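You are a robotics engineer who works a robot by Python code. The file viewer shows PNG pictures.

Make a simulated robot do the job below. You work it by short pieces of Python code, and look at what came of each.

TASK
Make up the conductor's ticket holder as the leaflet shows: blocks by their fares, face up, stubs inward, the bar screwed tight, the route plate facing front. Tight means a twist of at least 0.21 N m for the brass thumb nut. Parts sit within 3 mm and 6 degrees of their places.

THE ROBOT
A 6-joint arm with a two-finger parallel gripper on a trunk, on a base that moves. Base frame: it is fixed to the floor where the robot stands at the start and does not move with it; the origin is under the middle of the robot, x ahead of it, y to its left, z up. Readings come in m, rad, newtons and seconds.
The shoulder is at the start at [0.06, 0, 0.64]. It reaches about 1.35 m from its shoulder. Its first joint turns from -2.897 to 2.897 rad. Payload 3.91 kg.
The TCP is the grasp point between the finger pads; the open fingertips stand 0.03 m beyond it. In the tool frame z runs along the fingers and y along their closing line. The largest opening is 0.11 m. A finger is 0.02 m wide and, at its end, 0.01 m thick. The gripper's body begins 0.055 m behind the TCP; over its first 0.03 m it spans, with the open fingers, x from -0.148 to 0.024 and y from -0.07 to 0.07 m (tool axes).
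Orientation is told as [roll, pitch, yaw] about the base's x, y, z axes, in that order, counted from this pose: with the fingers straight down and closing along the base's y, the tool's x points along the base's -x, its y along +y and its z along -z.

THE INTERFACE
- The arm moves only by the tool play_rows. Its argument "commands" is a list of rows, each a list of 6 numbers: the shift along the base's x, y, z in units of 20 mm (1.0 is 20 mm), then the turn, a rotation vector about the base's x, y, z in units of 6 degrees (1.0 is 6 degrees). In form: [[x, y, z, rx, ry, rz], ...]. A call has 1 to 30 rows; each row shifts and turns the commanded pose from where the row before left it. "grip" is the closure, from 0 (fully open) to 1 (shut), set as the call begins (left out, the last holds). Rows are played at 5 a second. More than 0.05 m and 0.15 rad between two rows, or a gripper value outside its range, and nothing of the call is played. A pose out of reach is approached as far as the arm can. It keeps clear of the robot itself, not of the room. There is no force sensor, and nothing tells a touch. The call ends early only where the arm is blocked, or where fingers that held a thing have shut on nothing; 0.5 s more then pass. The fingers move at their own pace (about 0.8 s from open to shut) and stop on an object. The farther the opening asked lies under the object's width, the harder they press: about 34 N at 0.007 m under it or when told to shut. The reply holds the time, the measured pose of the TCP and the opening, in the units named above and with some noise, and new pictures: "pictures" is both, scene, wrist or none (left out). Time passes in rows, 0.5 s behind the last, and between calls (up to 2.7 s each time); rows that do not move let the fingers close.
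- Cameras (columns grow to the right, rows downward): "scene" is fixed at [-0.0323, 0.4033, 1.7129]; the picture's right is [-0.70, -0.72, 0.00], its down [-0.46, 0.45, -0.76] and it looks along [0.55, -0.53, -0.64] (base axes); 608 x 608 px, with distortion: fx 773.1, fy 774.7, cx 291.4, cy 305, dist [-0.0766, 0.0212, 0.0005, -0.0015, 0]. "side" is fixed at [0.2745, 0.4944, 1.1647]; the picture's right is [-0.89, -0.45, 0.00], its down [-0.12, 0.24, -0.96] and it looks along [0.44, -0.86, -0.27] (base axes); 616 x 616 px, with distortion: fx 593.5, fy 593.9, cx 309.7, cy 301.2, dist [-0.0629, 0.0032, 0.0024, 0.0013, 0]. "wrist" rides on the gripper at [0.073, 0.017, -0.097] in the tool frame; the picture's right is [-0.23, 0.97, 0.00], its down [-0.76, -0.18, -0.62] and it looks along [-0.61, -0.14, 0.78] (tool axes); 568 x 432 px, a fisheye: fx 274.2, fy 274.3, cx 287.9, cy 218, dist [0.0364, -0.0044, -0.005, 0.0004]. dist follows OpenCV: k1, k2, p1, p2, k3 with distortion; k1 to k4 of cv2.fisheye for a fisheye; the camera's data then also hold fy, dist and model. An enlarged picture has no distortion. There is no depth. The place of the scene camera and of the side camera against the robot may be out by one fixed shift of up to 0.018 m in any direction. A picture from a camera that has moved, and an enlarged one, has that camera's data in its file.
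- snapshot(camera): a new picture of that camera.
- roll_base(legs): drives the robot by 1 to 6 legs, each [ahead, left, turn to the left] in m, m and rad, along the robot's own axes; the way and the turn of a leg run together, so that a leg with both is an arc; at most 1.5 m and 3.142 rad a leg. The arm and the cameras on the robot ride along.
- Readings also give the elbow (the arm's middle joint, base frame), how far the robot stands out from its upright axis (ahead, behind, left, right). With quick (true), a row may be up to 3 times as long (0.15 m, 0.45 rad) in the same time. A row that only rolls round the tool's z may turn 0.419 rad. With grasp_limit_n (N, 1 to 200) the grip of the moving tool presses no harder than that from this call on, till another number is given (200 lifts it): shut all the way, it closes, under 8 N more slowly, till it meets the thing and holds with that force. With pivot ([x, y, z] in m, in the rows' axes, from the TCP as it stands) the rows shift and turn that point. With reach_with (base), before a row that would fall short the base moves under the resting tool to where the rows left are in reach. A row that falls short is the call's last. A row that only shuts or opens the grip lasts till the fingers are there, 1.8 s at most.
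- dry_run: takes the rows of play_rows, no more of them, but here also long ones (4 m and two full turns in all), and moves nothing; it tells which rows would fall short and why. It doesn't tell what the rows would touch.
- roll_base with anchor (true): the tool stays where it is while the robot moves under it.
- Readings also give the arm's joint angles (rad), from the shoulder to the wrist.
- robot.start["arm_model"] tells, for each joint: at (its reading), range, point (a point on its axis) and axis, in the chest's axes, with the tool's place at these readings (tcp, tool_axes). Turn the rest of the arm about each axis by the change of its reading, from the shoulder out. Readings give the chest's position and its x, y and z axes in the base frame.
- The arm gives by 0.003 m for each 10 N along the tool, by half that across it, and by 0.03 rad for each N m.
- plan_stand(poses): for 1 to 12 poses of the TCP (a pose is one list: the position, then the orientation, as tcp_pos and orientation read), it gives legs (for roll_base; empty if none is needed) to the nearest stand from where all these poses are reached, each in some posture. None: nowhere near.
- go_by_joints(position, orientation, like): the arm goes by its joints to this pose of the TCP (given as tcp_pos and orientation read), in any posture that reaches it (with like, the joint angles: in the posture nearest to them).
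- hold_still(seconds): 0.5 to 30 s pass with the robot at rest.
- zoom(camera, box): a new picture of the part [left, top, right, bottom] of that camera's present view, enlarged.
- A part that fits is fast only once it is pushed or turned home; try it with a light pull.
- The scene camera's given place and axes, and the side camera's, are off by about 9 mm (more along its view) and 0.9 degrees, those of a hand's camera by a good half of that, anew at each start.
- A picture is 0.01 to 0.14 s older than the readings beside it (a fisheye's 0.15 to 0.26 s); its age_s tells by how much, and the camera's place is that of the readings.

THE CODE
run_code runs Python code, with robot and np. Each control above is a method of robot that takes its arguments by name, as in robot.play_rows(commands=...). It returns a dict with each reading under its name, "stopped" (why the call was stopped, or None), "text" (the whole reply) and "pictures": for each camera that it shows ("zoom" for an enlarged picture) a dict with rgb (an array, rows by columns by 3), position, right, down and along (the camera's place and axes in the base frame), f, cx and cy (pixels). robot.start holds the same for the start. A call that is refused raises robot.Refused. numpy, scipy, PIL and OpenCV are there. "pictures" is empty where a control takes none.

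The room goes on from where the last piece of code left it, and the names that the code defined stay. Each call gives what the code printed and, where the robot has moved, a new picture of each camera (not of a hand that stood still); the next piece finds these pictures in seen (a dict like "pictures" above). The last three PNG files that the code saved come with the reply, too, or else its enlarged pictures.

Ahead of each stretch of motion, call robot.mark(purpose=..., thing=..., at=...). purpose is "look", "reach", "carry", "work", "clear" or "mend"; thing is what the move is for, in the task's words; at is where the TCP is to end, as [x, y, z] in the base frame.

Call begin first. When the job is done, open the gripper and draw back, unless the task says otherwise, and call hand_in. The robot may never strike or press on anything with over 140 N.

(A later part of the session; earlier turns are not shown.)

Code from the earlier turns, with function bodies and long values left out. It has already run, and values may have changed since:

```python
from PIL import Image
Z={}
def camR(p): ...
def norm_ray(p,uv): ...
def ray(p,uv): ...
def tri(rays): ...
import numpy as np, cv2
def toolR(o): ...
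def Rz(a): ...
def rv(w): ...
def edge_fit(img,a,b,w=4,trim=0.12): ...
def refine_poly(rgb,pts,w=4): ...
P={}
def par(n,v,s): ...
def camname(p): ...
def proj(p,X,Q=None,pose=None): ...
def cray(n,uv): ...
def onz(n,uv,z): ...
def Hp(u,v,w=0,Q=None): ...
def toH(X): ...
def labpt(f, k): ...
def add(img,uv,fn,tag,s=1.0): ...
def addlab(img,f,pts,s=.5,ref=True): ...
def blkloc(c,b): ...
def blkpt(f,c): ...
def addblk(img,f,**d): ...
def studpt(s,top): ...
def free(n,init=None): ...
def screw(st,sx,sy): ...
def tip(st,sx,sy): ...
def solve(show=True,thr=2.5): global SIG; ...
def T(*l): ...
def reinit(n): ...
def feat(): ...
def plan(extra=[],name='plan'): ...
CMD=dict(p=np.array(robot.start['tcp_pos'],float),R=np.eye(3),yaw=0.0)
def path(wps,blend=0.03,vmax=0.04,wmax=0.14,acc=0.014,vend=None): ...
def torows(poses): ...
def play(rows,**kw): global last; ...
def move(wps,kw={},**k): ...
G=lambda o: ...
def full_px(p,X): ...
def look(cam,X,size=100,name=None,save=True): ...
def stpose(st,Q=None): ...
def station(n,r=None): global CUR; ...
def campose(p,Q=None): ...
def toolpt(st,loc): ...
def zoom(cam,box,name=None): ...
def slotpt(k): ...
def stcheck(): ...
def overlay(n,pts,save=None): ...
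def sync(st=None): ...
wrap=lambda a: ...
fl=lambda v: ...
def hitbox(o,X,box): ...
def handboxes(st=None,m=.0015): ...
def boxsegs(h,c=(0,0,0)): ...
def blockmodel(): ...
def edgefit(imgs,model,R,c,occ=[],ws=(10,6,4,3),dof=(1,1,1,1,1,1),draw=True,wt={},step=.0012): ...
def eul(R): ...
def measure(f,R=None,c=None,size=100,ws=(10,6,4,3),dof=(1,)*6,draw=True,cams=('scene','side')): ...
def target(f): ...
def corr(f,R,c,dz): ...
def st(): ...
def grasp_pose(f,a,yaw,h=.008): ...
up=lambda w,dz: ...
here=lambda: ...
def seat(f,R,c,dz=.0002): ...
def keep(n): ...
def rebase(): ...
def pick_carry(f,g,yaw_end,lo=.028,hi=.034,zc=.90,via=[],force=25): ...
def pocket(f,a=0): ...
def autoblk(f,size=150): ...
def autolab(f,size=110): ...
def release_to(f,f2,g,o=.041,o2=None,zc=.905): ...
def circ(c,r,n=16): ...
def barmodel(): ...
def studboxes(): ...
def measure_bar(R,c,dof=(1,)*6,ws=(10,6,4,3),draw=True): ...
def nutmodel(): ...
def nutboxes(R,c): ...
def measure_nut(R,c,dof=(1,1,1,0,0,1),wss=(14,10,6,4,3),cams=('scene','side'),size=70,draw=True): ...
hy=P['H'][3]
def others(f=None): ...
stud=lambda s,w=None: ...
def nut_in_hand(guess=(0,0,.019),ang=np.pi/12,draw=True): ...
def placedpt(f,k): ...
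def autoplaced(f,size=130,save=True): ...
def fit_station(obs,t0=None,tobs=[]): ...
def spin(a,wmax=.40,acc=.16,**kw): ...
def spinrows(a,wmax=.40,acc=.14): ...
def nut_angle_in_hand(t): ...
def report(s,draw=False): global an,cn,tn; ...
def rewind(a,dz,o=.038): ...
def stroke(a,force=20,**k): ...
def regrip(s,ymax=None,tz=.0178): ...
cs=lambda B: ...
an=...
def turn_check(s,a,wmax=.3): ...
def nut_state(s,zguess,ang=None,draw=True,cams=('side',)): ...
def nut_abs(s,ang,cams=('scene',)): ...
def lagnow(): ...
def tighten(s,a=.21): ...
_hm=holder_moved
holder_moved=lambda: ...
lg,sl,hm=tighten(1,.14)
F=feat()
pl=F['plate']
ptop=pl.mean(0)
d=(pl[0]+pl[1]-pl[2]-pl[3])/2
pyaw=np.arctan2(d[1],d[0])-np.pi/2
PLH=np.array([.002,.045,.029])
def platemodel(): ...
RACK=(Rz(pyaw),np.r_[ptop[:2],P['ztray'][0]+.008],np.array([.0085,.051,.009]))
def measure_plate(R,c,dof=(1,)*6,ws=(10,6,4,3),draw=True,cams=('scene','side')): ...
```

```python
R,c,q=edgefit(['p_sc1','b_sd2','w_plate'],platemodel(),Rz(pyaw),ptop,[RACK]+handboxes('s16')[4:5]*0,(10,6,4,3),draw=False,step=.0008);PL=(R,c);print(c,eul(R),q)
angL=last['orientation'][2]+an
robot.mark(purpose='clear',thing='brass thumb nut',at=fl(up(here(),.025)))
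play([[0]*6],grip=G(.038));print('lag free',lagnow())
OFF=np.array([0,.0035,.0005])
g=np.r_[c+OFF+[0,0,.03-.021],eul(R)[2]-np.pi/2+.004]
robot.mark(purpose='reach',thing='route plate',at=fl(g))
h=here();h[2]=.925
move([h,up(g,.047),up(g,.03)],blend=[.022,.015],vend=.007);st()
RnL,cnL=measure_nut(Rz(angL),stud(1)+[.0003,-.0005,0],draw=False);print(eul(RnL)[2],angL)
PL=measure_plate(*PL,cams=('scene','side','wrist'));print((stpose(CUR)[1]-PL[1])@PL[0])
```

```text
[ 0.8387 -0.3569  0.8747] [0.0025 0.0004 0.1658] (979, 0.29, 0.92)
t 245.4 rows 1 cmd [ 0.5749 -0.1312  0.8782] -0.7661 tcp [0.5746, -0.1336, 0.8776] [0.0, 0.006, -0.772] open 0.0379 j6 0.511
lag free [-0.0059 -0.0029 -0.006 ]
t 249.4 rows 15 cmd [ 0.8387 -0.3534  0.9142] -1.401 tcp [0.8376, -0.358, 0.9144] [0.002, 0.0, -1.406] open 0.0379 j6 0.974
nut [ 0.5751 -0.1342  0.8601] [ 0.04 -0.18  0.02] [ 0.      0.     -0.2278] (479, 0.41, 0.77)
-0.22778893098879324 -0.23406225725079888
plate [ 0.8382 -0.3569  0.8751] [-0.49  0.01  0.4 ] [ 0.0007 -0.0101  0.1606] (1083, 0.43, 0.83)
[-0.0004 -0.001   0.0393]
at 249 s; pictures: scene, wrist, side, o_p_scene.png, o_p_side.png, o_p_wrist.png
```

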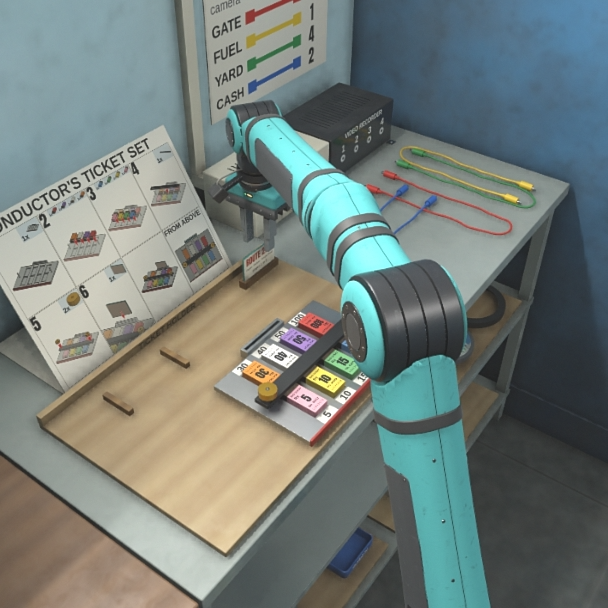

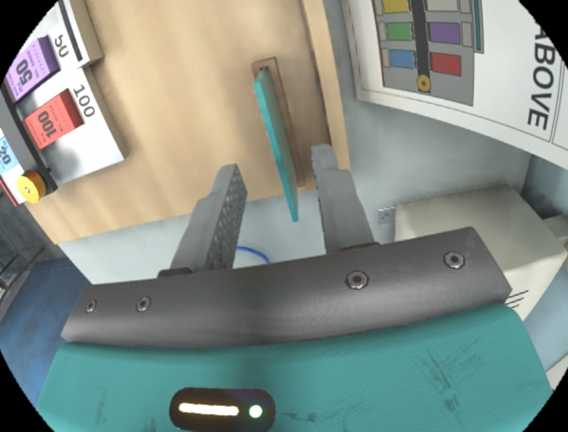

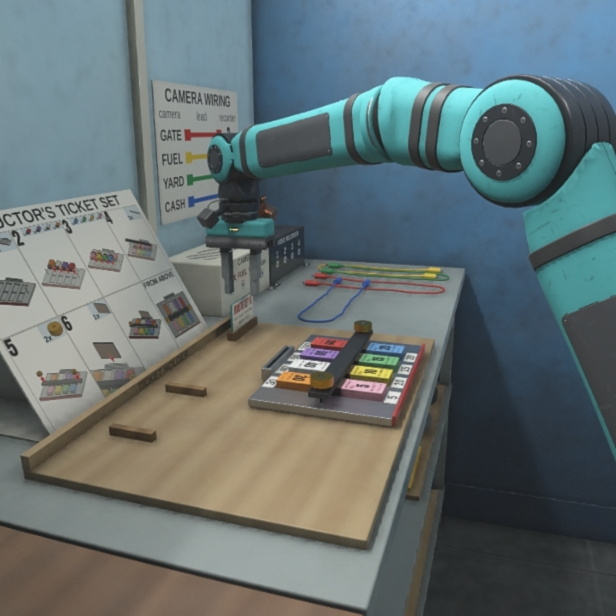

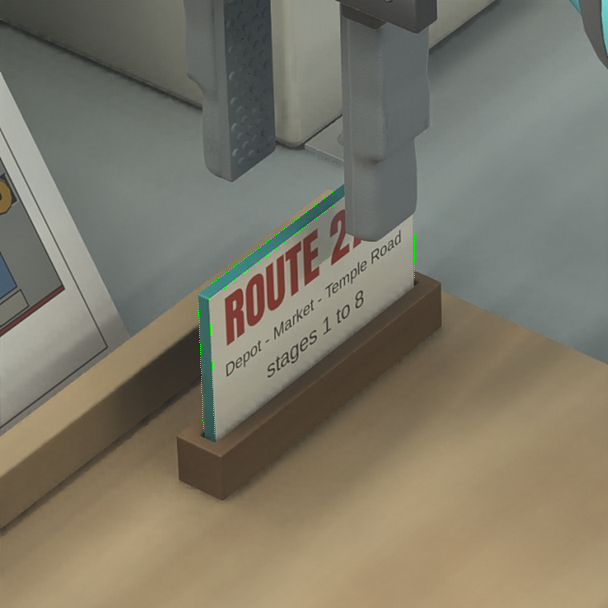

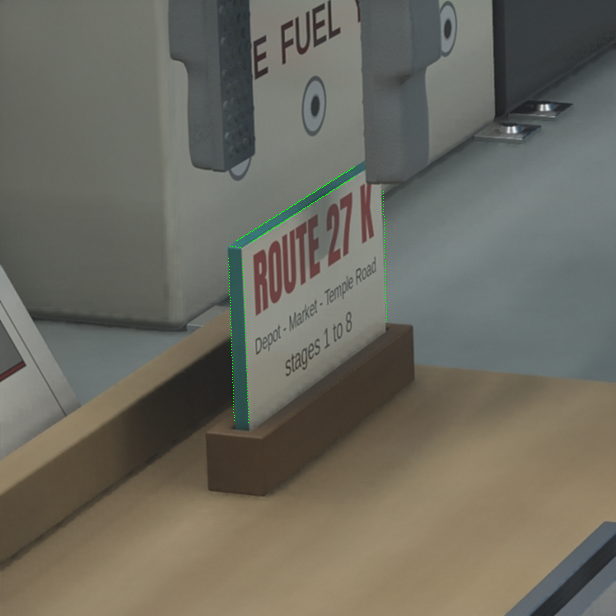

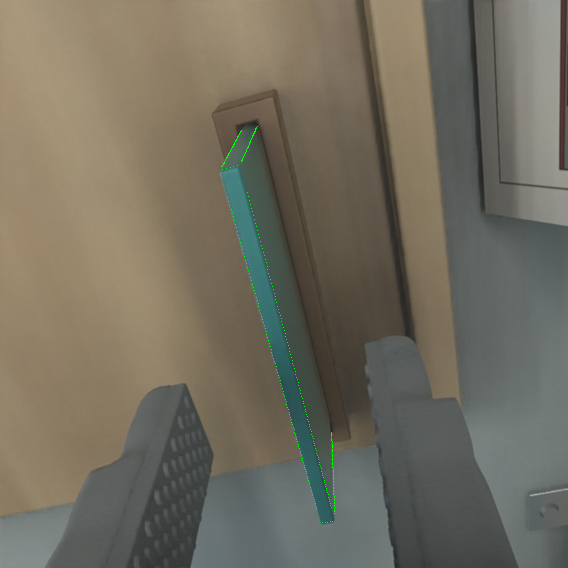

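```python
SH=np.array([P['slot'][1],P['slot'][2],.009])
def slotmodel():
    i=np.array([[.0031,.046,0],[.0031,-.046,0],[-.0031,-.046,0],[-.0031,.046,0]]);o=i/[.0031,.046,1]*SH*[1,1,0]
    sg=[(i[k-1],i[k]) for k in range(4)]+[(o[k-1],o[k]) for k in range(4)]+[(o[k],o[k]-[0,0,.015]) for k in range(4)]
    return sg,[(np.array([0,0,-SH[2]]),SH-.0001)]
occ=[b for b in others() if b[2][1]!=.0502]
s0=Hp(P['slot'][0],0,P['slot'][3])
Ra,ca,q=edgefit(['h_sc4','h_sd1'],slotmodel(),Rz(hy),s0,occ,(6,4,3),(1,1,0,0,0,1),draw=False,step=.0006);print('slot at start',(ca-s0)*1e3,eul(Ra)[2]-hy,q)
look('scene',s0,90,'s_scene',save=False);look('side',s0,90,'s_side',save=False)
Rs,cs_,q=edgefit(['s_scene','s_side'],slotmodel(),Rz(hy),s0,occ,(6,4,3),(1,1,0,0,0,1),draw=False,step=.0006);print('slot now',(cs_-s0)*1e3,eul(Rs)[2]-hy,q)
_hm((5,30))
look('side',stud(1,.025),50,'x1');look('side',stud(-1,.025),40,'x2');zoom('side',[270,305,400,420],'x3');
```

```text
slot at start [0.503  0.0951 0.    ] 0.000275373267214829 (1503, 0.6, 0.65)
slot now [ 0.4226 -0.5239  0.    ] 0.0013812468849787873 (1460, 0.77, 0.57)
  holder moved mm [[0.16, -0.26], [0.24, -0.66]]
at 249 s; pictures: x1.png, x2.png, x3.png
```

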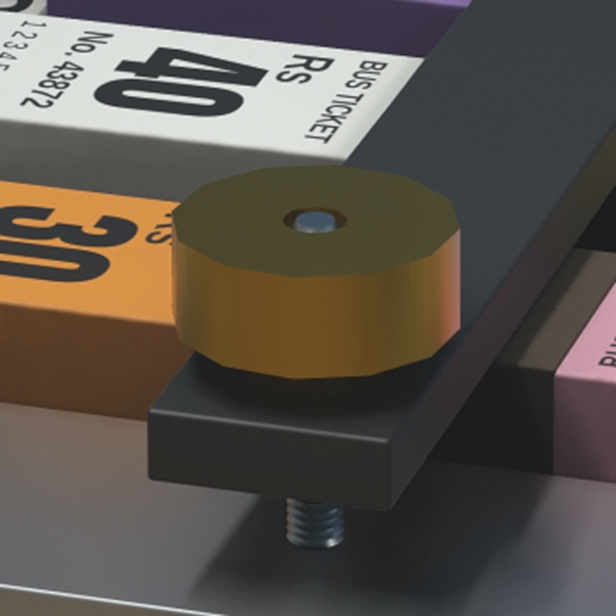

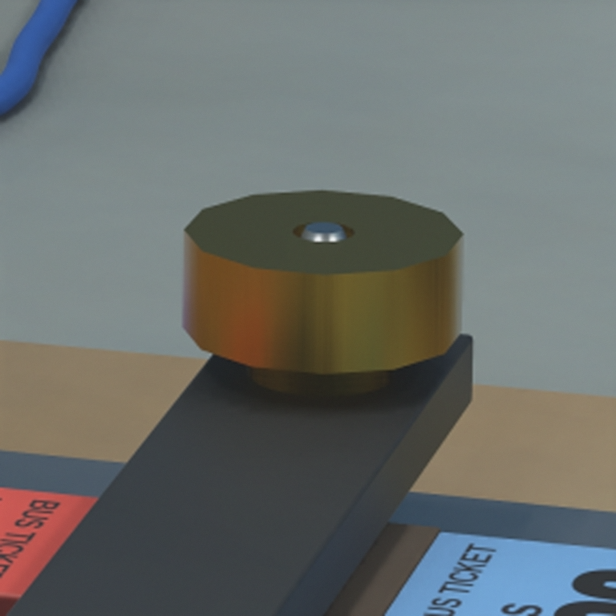

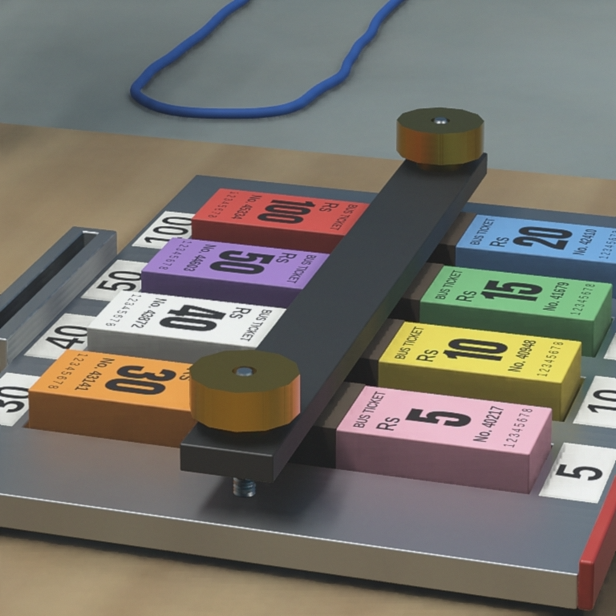

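```python
def enh(n,box,out,g=.55,k=2):
    im=Z[n]['rgb'][box[1]:box[3],box[0]:box[2]].astype(float)/255
    im=np.clip(im*2.2,0,1)**g;return cv2.resize((im*255).astype(np.uint8),None,fx=k,fy=k,interpolation=cv2.INTER_CUBIC)
a=enh('x1',(140,150,480,440),0);b=enh('x2',(150,170,490,460),0)
Image.fromarray(np.hstack([a,b])).save('y1.png')
dH=np.array([.0001,-.0006,0])
for n,s in(('x1',1),('x2',-1)):
    c0=stud(s)+dH+([.0002,0,0] if s>0 else [-.0003,0,0]);print(n,'stud top px',proj(Z[n],c0),'base',proj(Z[n],c0-[0,0,.0355]))
print('bar near corners',[toH(onz('x1',u,Hp(0,0,.0196)[2])-dH) for u in[(148,412),(391,438)]])
print('bar far corner',[toH(onz('x2',(472,336),Hp(0,0,h)[2])-dH) for h in(.019,.0196,.0205,.0215)])
```

```text
x1 stud top px [313.5782 219.3412] base [313.6839 535.7065]
x2 stud top px [323.8959 226.9945] base [317.7834 537.9527]
bar near corners [array([0.0127, 0.132 , 0.0196]), array([-0.0127,  0.1307,  0.0196])]
bar far corner [array([-0.0133, -0.1321,  0.019 ]), array([-0.0136, -0.1304,  0.0196]), array([-0.0142, -0.1277,  0.0205]), array([-0.0148, -0.1248,  0.0215])]
at 249 s; pictures: y1.png
```

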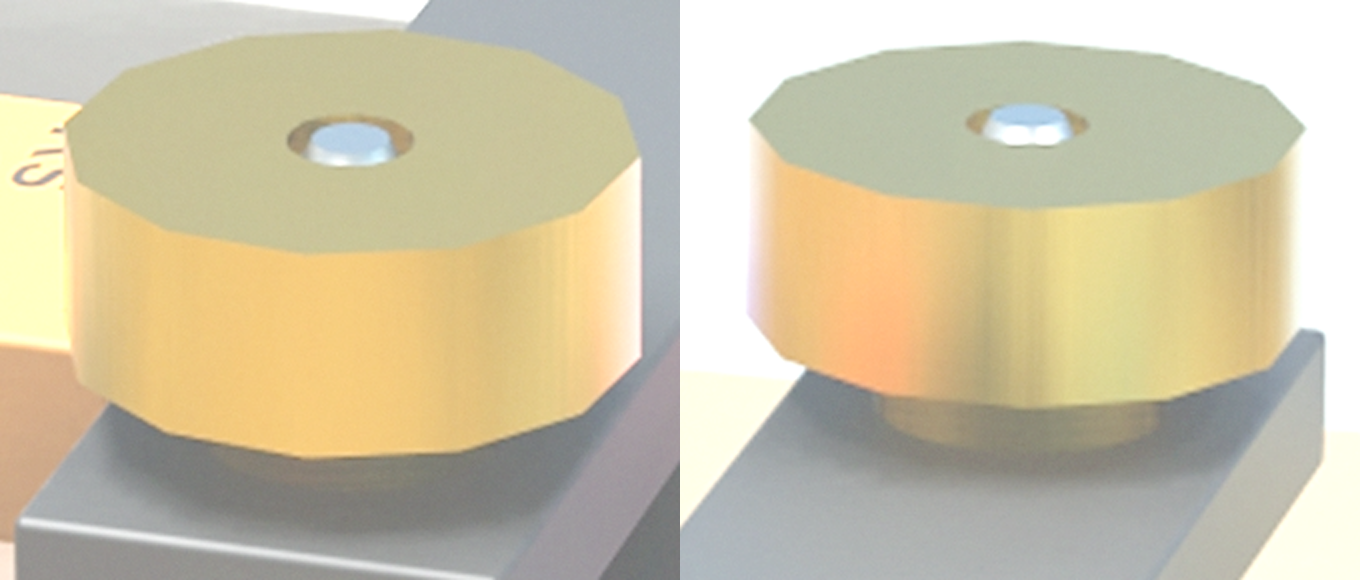

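```python
rel=stpose(CUR)[1]-PL[1]
g=np.r_[CMD['p']-[.7*rel[0],.7*rel[1],.030],CMD['yaw']-.003]
move([g],acc=.008)
play([[0]*6],grip=1.0,grasp_limit_n=25)
if .001<last['opening']<.006:
    st();R,c=measure_plate(*PL,draw=False)
    SL=s0+[.0003,-.0005,0];sy=hy+.001
    dy=sy-np.pi/2+.005-CMD['yaw']
    w=np.r_[SL[:2]+(Rz(dy)@(CMD['p']-OFF-c))[:2]+OFF[:2],CMD['p'][2]+.023,CMD['yaw']+dy]
    robot.mark(purpose='carry',thing='route plate',at=fl(up(w,-.018)))
    move([up(here(),.036),up(w,.013),w],blend=[.014,.012],acc=.009,vend=.005);st()
    R,c=measure_plate(Rz(sy),np.r_[SL[:2],c[2]+.023],ws=(14,10,6,4,3));print((c-SL)@Rz(sy)*1e3,eul(Rz(sy).T@R))
    look('wrist',SL+[0,.02,.01],200,'p_wrist')
```

```text
t 250.7 rows 4 cmd [ 0.8391 -0.3527  0.8842] -1.404 tcp [0.8387, -0.356, 0.884] [-0.001, 0.001, -1.415] open 0.0379 j6 0.984
t 252.0 rows 1 cmd [ 0.8391 -0.3527  0.8842] -1.404 tcp [0.8387, -0.3558, 0.8839] [-0.002, 0.005, -1.415] open 0.0033 j6 0.984
plate [ 0.8393 -0.3571  0.8747] [ 1.09 -0.24 -0.42] [0.0034 0.0056 0.161 ] (513, 0.26, 0.92)
t 254.7 rows 12 cmd [ 0.6937 -0.228   0.9072] -1.4135 tcp [0.693, -0.2319, 0.9079] [0.002, -0.001, -1.423] open 0.0029 j6 1.072
plate [ 0.6943 -0.2325  0.8976] [ 0.37 -0.06 -0.07] [0.0103 0.0188 0.1544] (776, 0.48, 0.88)
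[ 0.3525 -0.112  65.6041] [0.0103 0.0188 0.0021]
at 255 s; pictures: scene, wrist, side, o_p_scene.png, o_p_side.png, p_wrist.png
```

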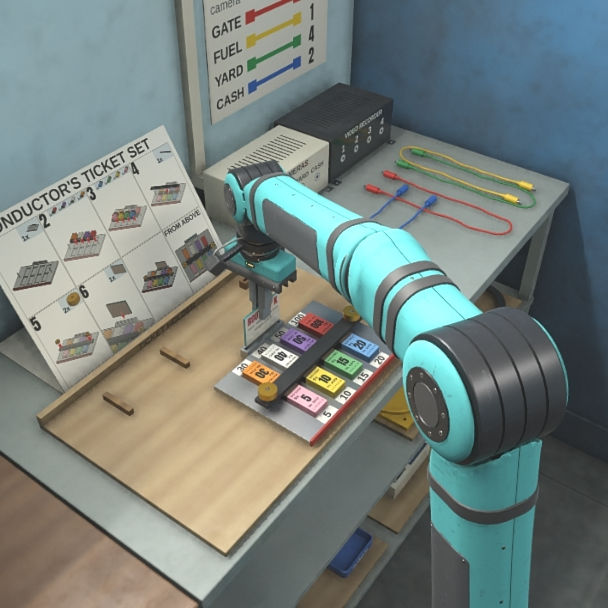

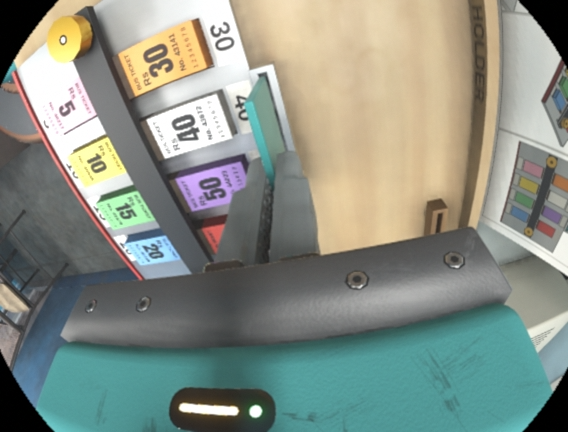

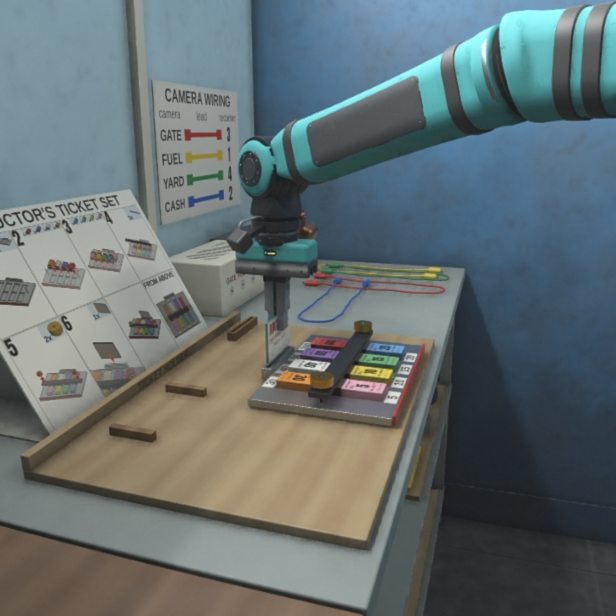

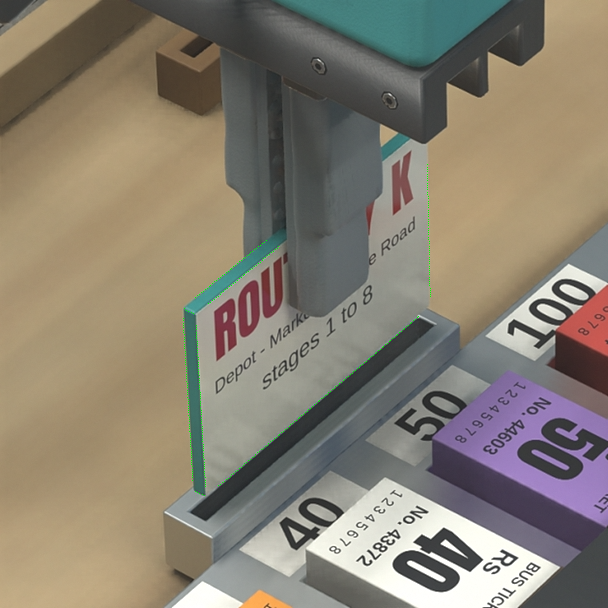

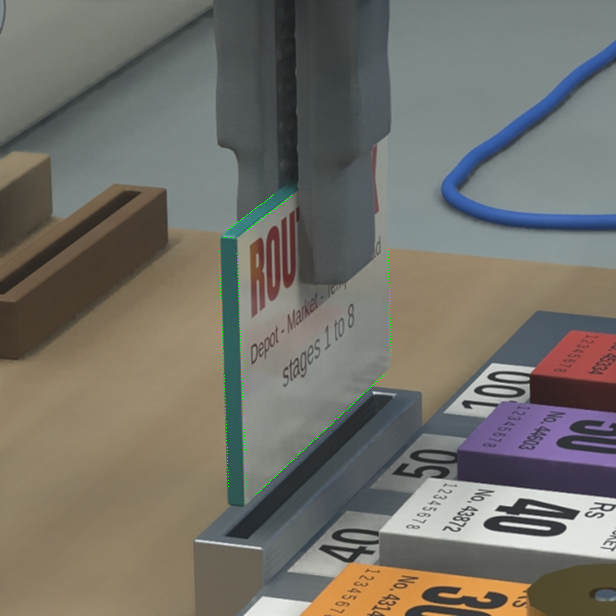

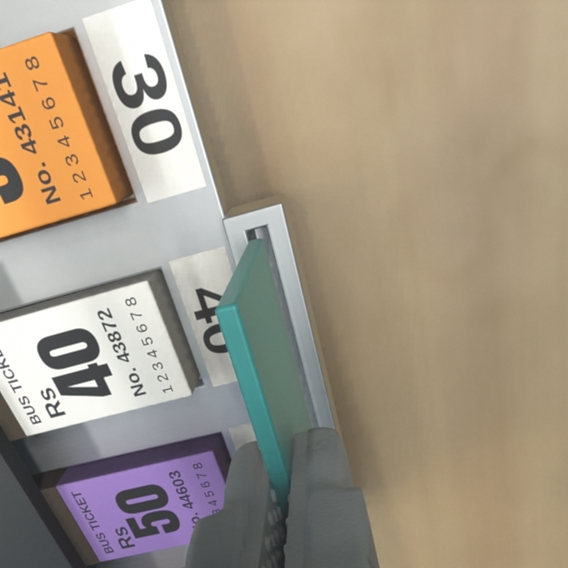

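```python
for hh in(.028,.029,.030):
    PLH[2]=hh;R2,c2=measure_plate(R,c,draw=False,ws=(6,4,3));print(hh,'bottom',((c2+R2@[0,0,-2*hh]-SL)@Rz(sy)*1e3).round(2))
look('scene',SL+[0,0,.006],55,'x1');look('side',SL+[0,0,.006],45,'x2');look('wrist',SL+[-.006,.04,.003],70,'x3');
```

```text
plate [ 0.6948 -0.2321  0.8969] [ 0.49  0.39 -0.69] [0.0228 0.0504 0.1635] (733, 0.5, 0.7)
0.028 bottom [-1.94  1.44  9.  ]
plate [ 0.6942 -0.2325  0.8976] [-0.03  0.03  0.03] [0.0102 0.0189 0.1543] (776, 0.47, 0.87)
0.029 bottom [-0.77  0.51  7.65]
plate [ 0.6945 -0.2328  0.8972] [ 0.24 -0.32 -0.36] [0.0152 0.0204 0.1543] (679, 0.51, 0.87)
0.03 bottom [-0.68  0.44  5.27]
at 255 s; pictures: x1.png, x2.png, x3.png
```

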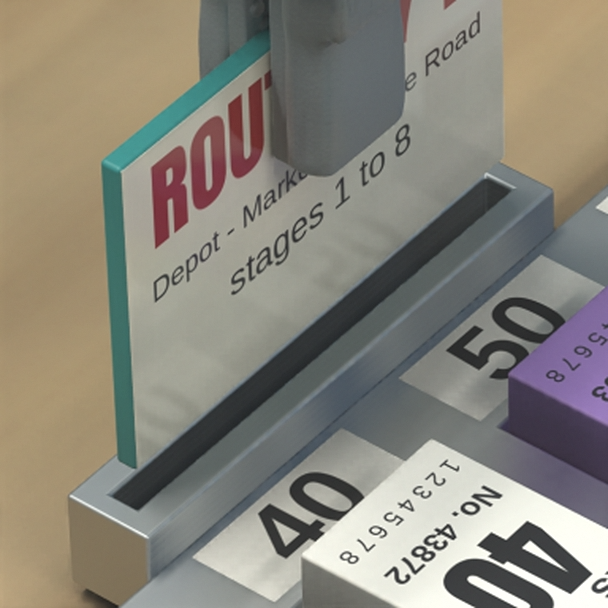

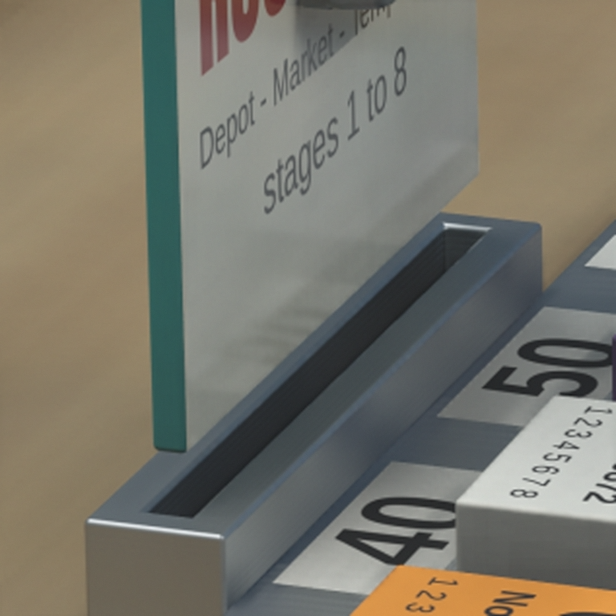

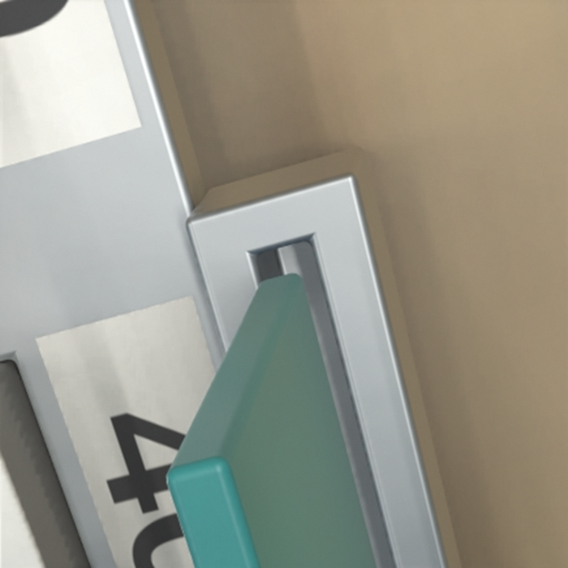

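```python
PLH[2]=.029
f_=lambda a,b:((T(('x1',a),('x2',b))[0]-SL)@Rz(sy)*1e3).round(2)
pb,pf=f_((117,462),(154,450)),f_((137,468),(187,452));sb,sf=f_((108,498),(146,513)),f_((138,511),(194,518));rb,rf=f_((486,174),(443,224)),f_((515,188),(491,228))
print('plate',pb,pf,'slot L',sb,sf,'slot R',rb,rf)
sc=(sb+sf+rb+rf)/4;e1=np.array([-.77,.51])-sc[:2];e2=np.array([(pb+pf-sb-sf)[0]/2,(pb+pf)[1]/2-45-sc[1]]);print(e1,e2)
e=(e1+e2)/2*1e-3
if np.abs(e1-e2).max()<.9:
    w=np.r_[CMD['p']-Rz(sy)@[e[0],e[1],0],CMD['yaw']]
    play(torows(np.array([up(w,-.001),up(w,-.0035),up(w,-.0065),up(w,-.009),up(w,-.0115)])));st()
    R,c=measure_plate(R,c-Rz(sy)@[e[0],e[1],.0115]);print('bottom',((c+R@[0,0,-.058]-SL)@Rz(sy)*1e3).round(2))
```

```text
plate [ 1.6  45.    6.85] [-1.68 44.16  6.75] slot L [ 2.06 46.79  0.46] [-3.1  46.06  0.21] slot R [  2.73 -46.52  -0.14] [ -3.15 -46.4    0.07]
[-0.405   0.5275] [ 0.48   -0.4025]
at 255 s; pictures: none, as the robot has not moved
```

```python
w=np.r_[CMD['p']+Rz(sy)@[.00015,-.0001,0],CMD['yaw']];pz=CMD['p'][2]-c[2]
play(torows(np.array([up(w,-.002),up(w,-.005),up(w,-.0075),up(w,-.0095),up(w,-.0115)])));st()
R,c=measure_plate(R,c-[0,0,.0105]);print('bottom',((c+R@[0,0,-.058]-SL)@Rz(sy)*1e3).round(2),'lag',(pz-(CMD['p'][2]-c[2]))*1e3)
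if pz-(CMD['p'][2]-c[2])<.0012:
    move([up(here(),-.0095)],acc=.002,vmax=.003);st()
    R,c=measure_plate(R,c-[0,0,.008]);print('bottom',((c+R@[0,0,-.058]-SL)@Rz(sy)*1e3).round(2),'lag',(pz-(CMD['p'][2]-c[2]))*1e3)
```

```text
t 256.2 rows 5 cmd [ 0.6939 -0.228   0.8957] -1.4135 tcp [0.6938, -0.2312, 0.8955] [0.0, 0.001, -1.423] open 0.0029 j6 1.072
plate [ 0.6943 -0.2329  0.8858] [ 0.09 -0.39 -1.31] [0.0006 0.0066 0.1527] (537, 0.46, 0.93)
bottom [-0.   -0.47 -4.2 ] lag -0.3092138360221153
t 257.5 rows 5 cmd [ 0.6939 -0.228   0.8862] -1.4135 tcp [0.693, -0.2324, 0.8885] [0.002, -0.001, -1.423] open 0.0029 j6 1.072
plate [ 0.6944 -0.2329  0.8779] [ 0.09 -0.02  0.07] [-0.0017  0.0042  0.1526] (482, 0.47, 0.97)
bottom [  0.22  -0.64 -12.13] lag 1.2648164403281648
at 258 s; pictures: scene, wrist, side, o_p_scene.png, o_p_side.png
```

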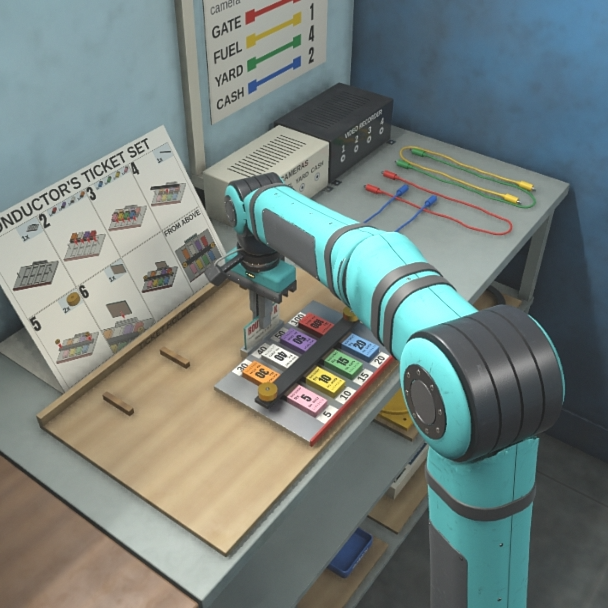

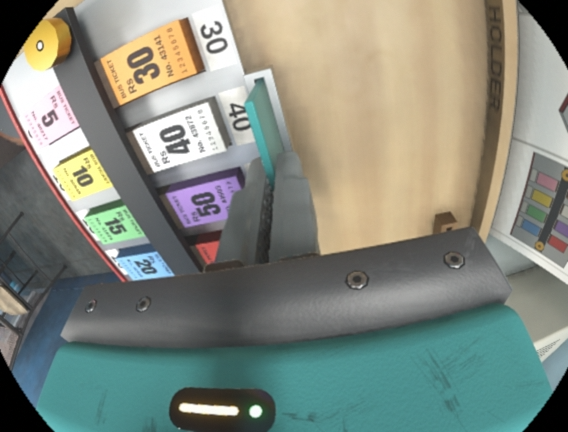

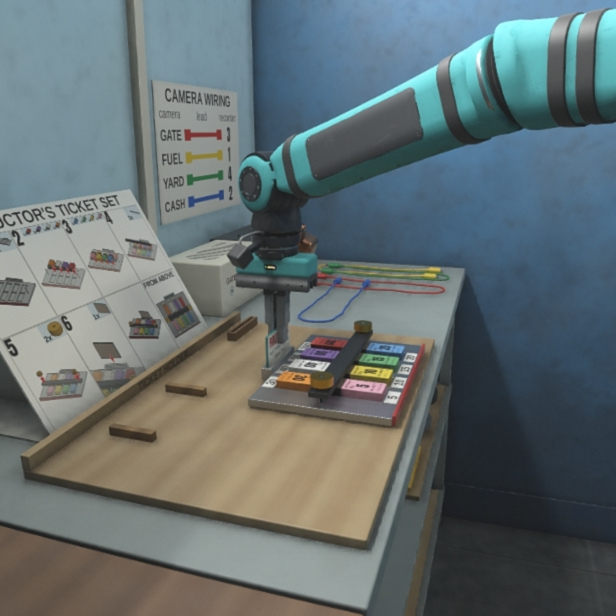

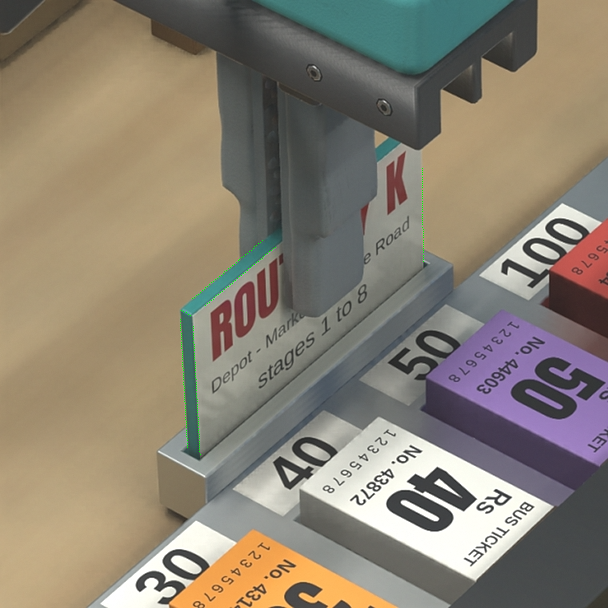

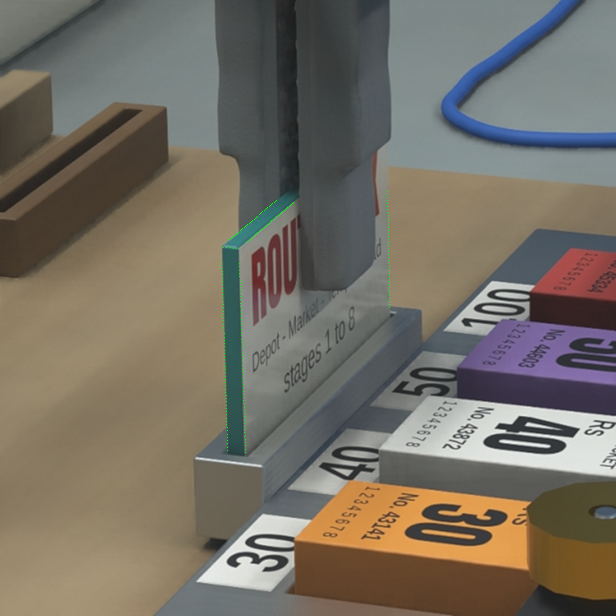

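```python
robot.mark(purpose='work',thing='route plate',at=fl(up(here(),-.003)))
def pstate():
    global R,c
    st();R,c=measure_plate(R,c,ws=(16,10,6,4,3),dof=(1,1,1,1,1,1))
    print('bottom',((c+R@[0,0,-.058]-SL)@Rz(sy)*1e3).round(2),'lag',round((pz-(CMD['p'][2]-c[2]))*1e3,2),'tcp-cmd',round((last['tcp_pos'][2]-CMD['p'][2])*1e3,2))
move([up(here(),-.005)],dict(grip=1.0,grasp_limit_n=200),acc=.001,vmax=.0015);pstate()
```

```text
t 258.6 rows 5 cmd [ 0.6939 -0.228   0.8812] -1.4135 tcp [0.6927, -0.2325, 0.8882] [0.003, 0.004, -1.423] open 0.0032 j6 1.07
plate [ 0.6943 -0.233   0.8775] [-0.17 -0.12 -0.33] [0.0001 0.0017 0.153 ] (451, 0.48, 0.95)
bottom [  0.18  -0.63 -12.46] lag 5.93 tcp-cmd 7.02
at 259 s; pictures: scene, wrist, side, o_p_scene.png, o_p_side.png
```

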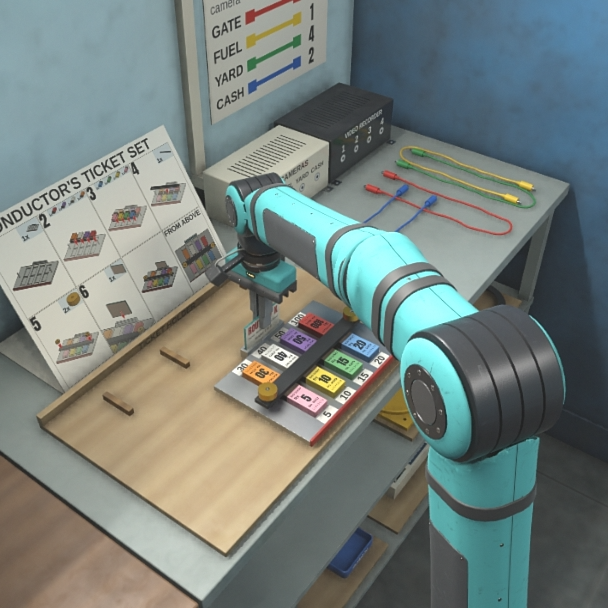

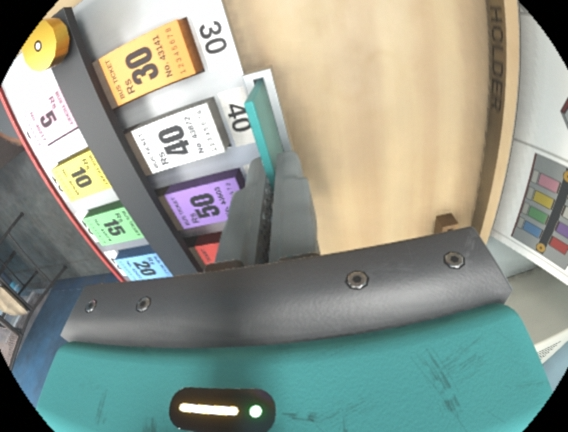

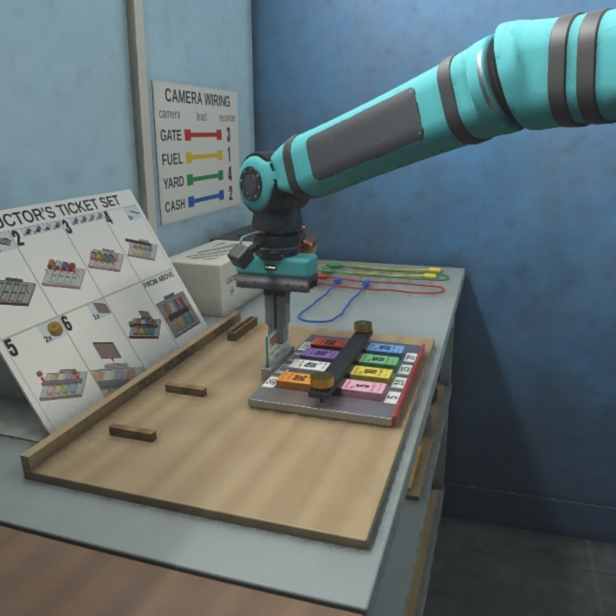

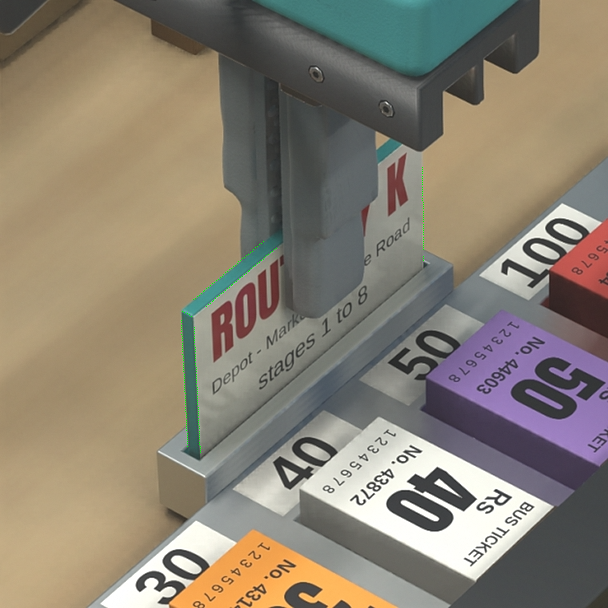

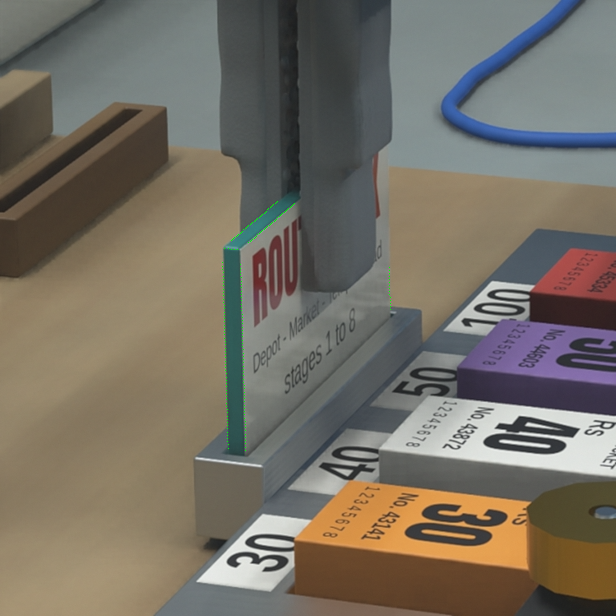

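```python
im=Z['w_a']['rgb'].copy();im=(np.clip(im/255*1.8,0,1)**.7*255).astype(np.uint8)
im=cv2.resize(im[420:560,100:240],None,fx=5,fy=5,interpolation=cv2.INTER_CUBIC)
for dpt in(0,.004,.008,.012,.016):
    u=(proj(Z['w_a'],Hp(P['slot'][0]+.003,.046,P['slot'][3]-dpt))-[100,420]+.5)*5
    cv2.circle(im,tuple(u.round().astype(int)),2,(255,0,0),-1);cv2.putText(im,str(int(dpt*1e3)),(int(u[0])-70,int(u[1])+4),0,.45,(255,0,0))
Image.fromarray(im).save('y1.png')
move([up(here(),.0073)],acc=.0012,vmax=.002);pstate()
```

```text
t 260.1 rows 6 cmd [ 0.6939 -0.228   0.8885] -1.4135 tcp [0.6932, -0.2312, 0.8894] [-0.001, 0.002, -1.423] open 0.0032 j6 1.072
plate [ 0.6937 -0.2323  0.8769] [-0.56  0.71 -0.58] [-0.0095 -0.0049  0.1519] (434, 0.45, 0.89)
bottom [  0.11  -0.39 -13.04] lag -1.95 tcp-cmd 0.92
at 260 s; pictures: scene, wrist, side, y1.png, o_p_scene.png, o_p_side.png
```

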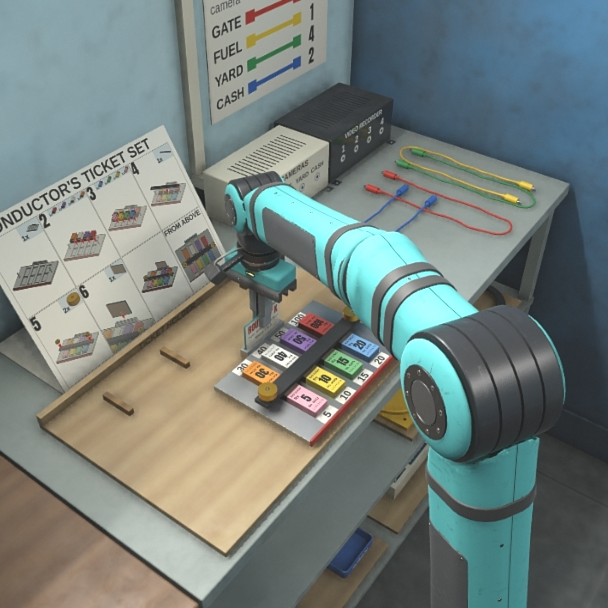

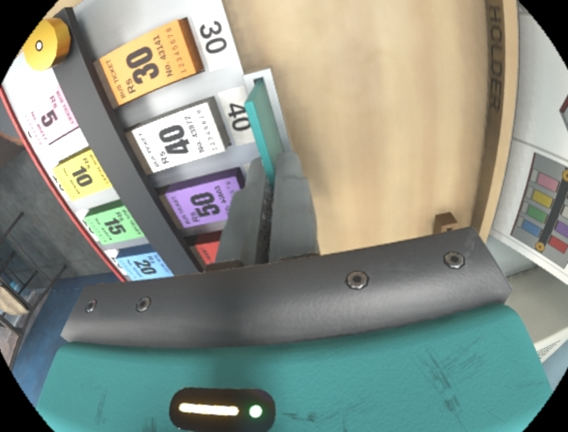

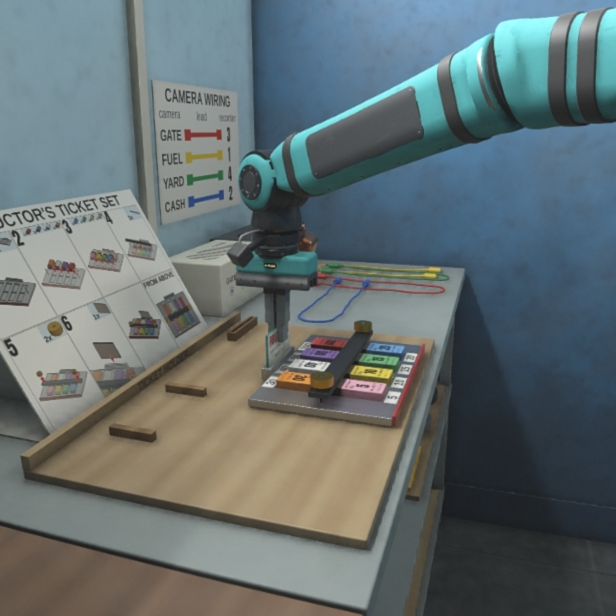

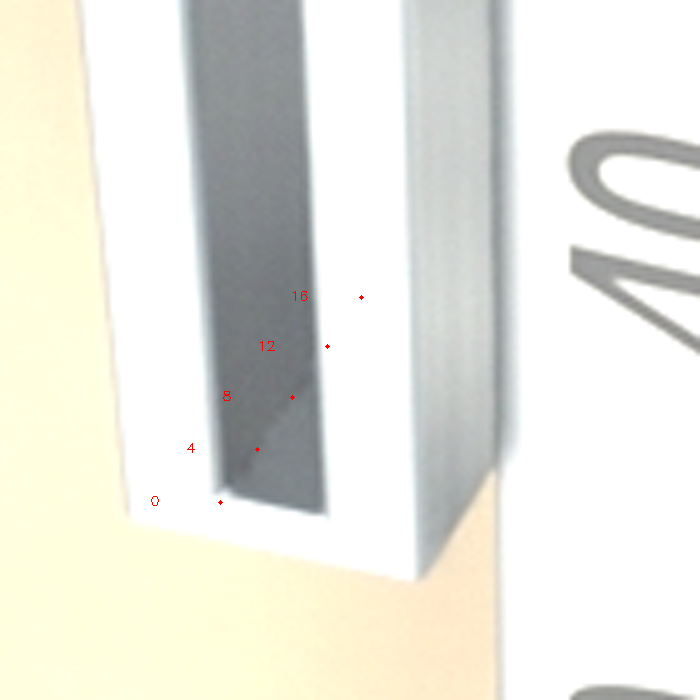

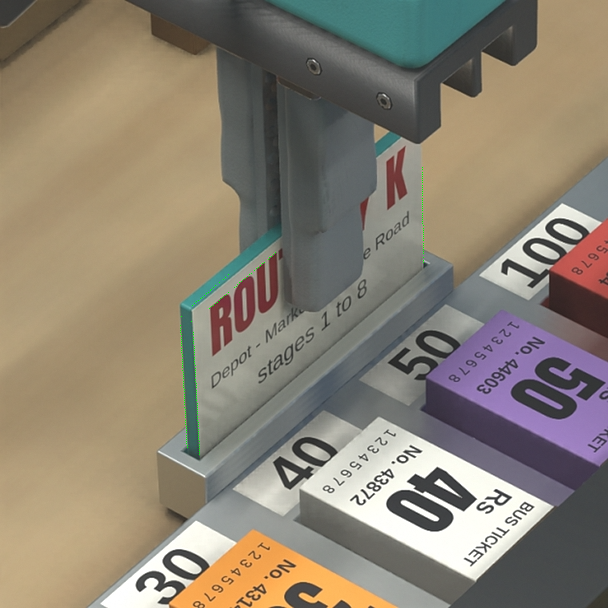

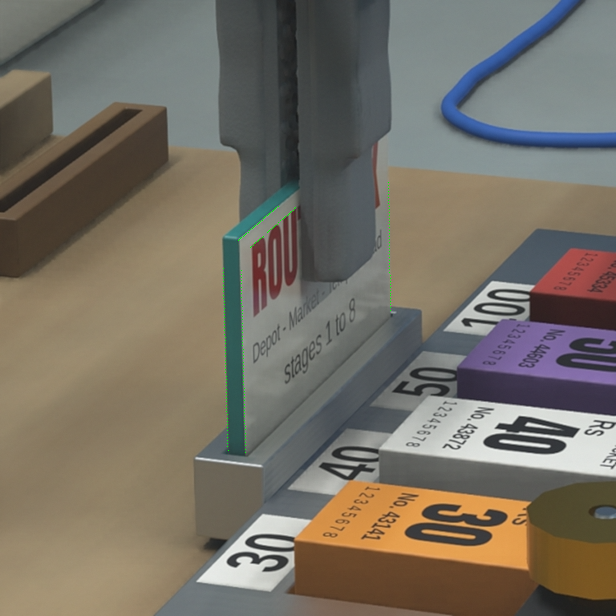

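```python
p=Z['x3'];print(p['st'])
Image.fromarray(cv2.resize(p['rgb'][200:340,220:360],None,fx=5,fy=5,interpolation=cv2.INTER_CUBIC)).save('y1.png')
Rc,tc=campose(p);print('camera in slot frame',(tc-SL)@Rz(sy))
for u in[(248,251),(316,233),(253,254),(278,248),(283,274),(188,222),(353,177)]:print(u,((onz('x3',u,SL[2])-SL)@Rz(sy)*1e3).round(2))
zoom('scene',[136,252,184,300],'lf1');zoom('side',[122,302,168,348],'lf2');
```

```text
s94
camera in slot frame [0.0207 0.0682 0.1736]
(248, 251) [-3.39 45.67  0.  ]
(316, 233) [ 2.97 45.59  0.  ]
(253, 254) [-3.02 45.33  0.  ]
(278, 248) [-0.69 45.26  0.  ]
(283, 274) [-0.87 43.18  0.  ]
(188, 222) [-7.89 49.08  0.  ]
(353, 177) [ 7.35 48.96  0.  ]
at 260 s; pictures: y1.png, lf1.png, lf2.png
```

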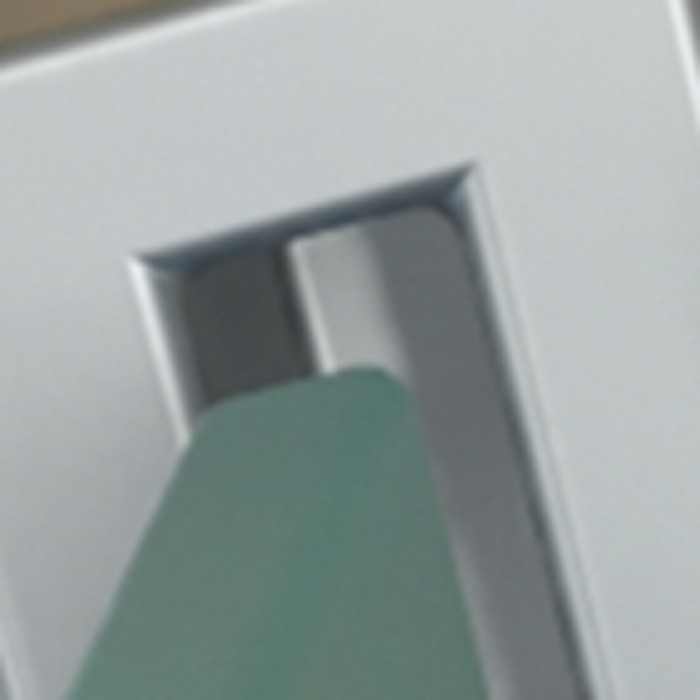

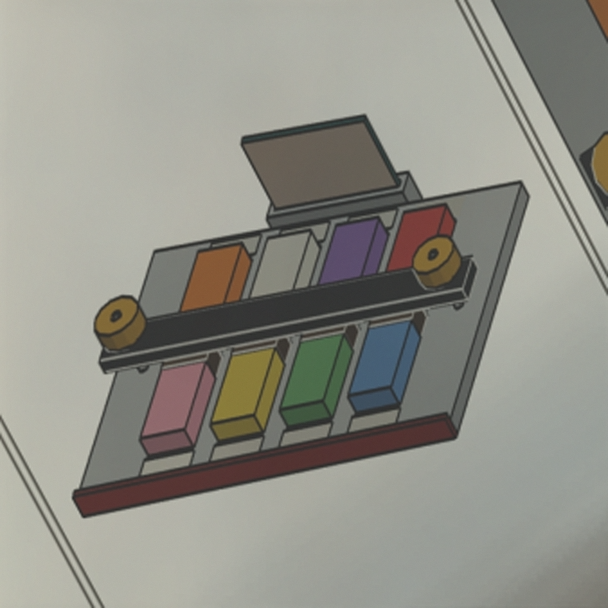

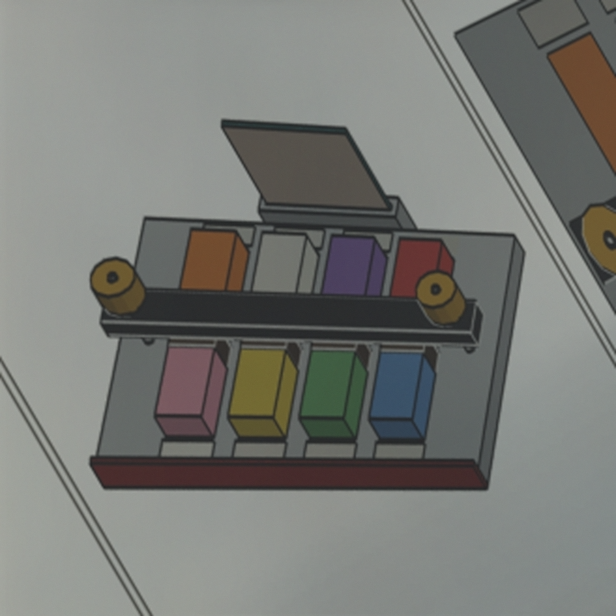

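```python
L3=np.array([T(('leaf',(400,14)),('leaf2',(339,27)))[0],T(('leaf',(213,364)),('leaf2',(168,325)))[0],T(('leaf',(398,241)),('leaf2',(366,245)))[0]])
nl=np.cross(L3[1]-L3[0],L3[2]-L3[0]);nl/=np.linalg.norm(nl);ex=np.cross([0,0,1],nl);ex/=np.linalg.norm(ex);ey=np.cross(nl,ex)
def onleaf(n,u):
    o,d=cray(n,u);X=o+d*((L3[0]-o)@nl)/(d@nl);return np.array([X@ex,X@ey])
hc=toH(T(('h_sc1',(53.5,219)),('h_sd1',(35,412)))[0]);print('holder corner',hc)
X3=[(0,.115,.0356),(0,-.115,.0356),(hc[0],hc[1],-.0004),(hc[0],-hc[1],-.0004)]
for u in(-.0728,.0722):
    for j in(1.5,.5,-.5,-1.5):X3+=[(u,j*.05+.016,.0112),(u,j*.05-.016,.0112)]
X3=np.array(X3)
px={'lf2':([(112.5,277.5),(436,289),(145,217),(515,234.5),(155,414),(201,415),(228,416),(274,417),(299.5,417),(345,418),(369.5,418),(414,419),(190,229),(236,231.5),(261,232.5),(306,234.5),(331,236),(375,238),(399,239),(443,240.5)],[(221.5,125),(345,132)],[(259,208.5),(394,213.5)]),
'lf1':([(116.5,315.5),(433,255),(155,250),(522,181),(139,438),(185,428),(211,423),(256,413),(280,408),(324,398),(347,393),(390,384),(197,253),(242,244),(267,239),(310,231),(335,226),(378,217),(402,212),(445,204)],[(241,142),(364,120)],[(266,217),(404,191)])}
for n,(pp,pt_,sl_) in px.items():
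    Y=np.array([onleaf(n,u) for u in pp]);A=np.c_[X3,np.ones(len(X3))];M=np.linalg.lstsq(A,Y,rcond=None)[0];sc_=np.linalg.norm(M[2])
    print(n,'rms mm',np.sqrt(((A@M-Y)**2).mean())/sc_*1e3)
    for nm,us,uu,vv in(('plate',pt_,.1006,.045),('slot',sl_,.095,.05)):
        for u,s in zip(us,(1,-1)):
            r_=onleaf(n,u)-np.array([uu,s*vv,0,1])@M;print('  ',nm,'top height',round(r_@M[2]/sc_**2*1e3,2),'side res',round((r_[0]*M[2,1]-r_[1]*M[2,0])/sc_**2*1e3,2))
print('pressed plate top',(0.8777-P['H'][2])*1e3)
```

```text
holder corner [ 0.0944  0.1344 -0.0007]
lf2 rms mm 0.3458324593252879
   plate top height 53.45 side res 1.91
   plate top height 54.36 side res 1.19
   slot top height 7.61 side res 1.29
   slot top height 9.29 side res 0.09
lf1 rms mm 0.5489931276283758
   plate top height 54.85 side res 2.34
   plate top height 54.6 side res 1.98
   slot top height 7.74 side res 0.09
   slot top height 6.95 side res 1.31
pressed plate top 53.0911723346188
at 260 s; pictures: none, as the robot has not moved
```

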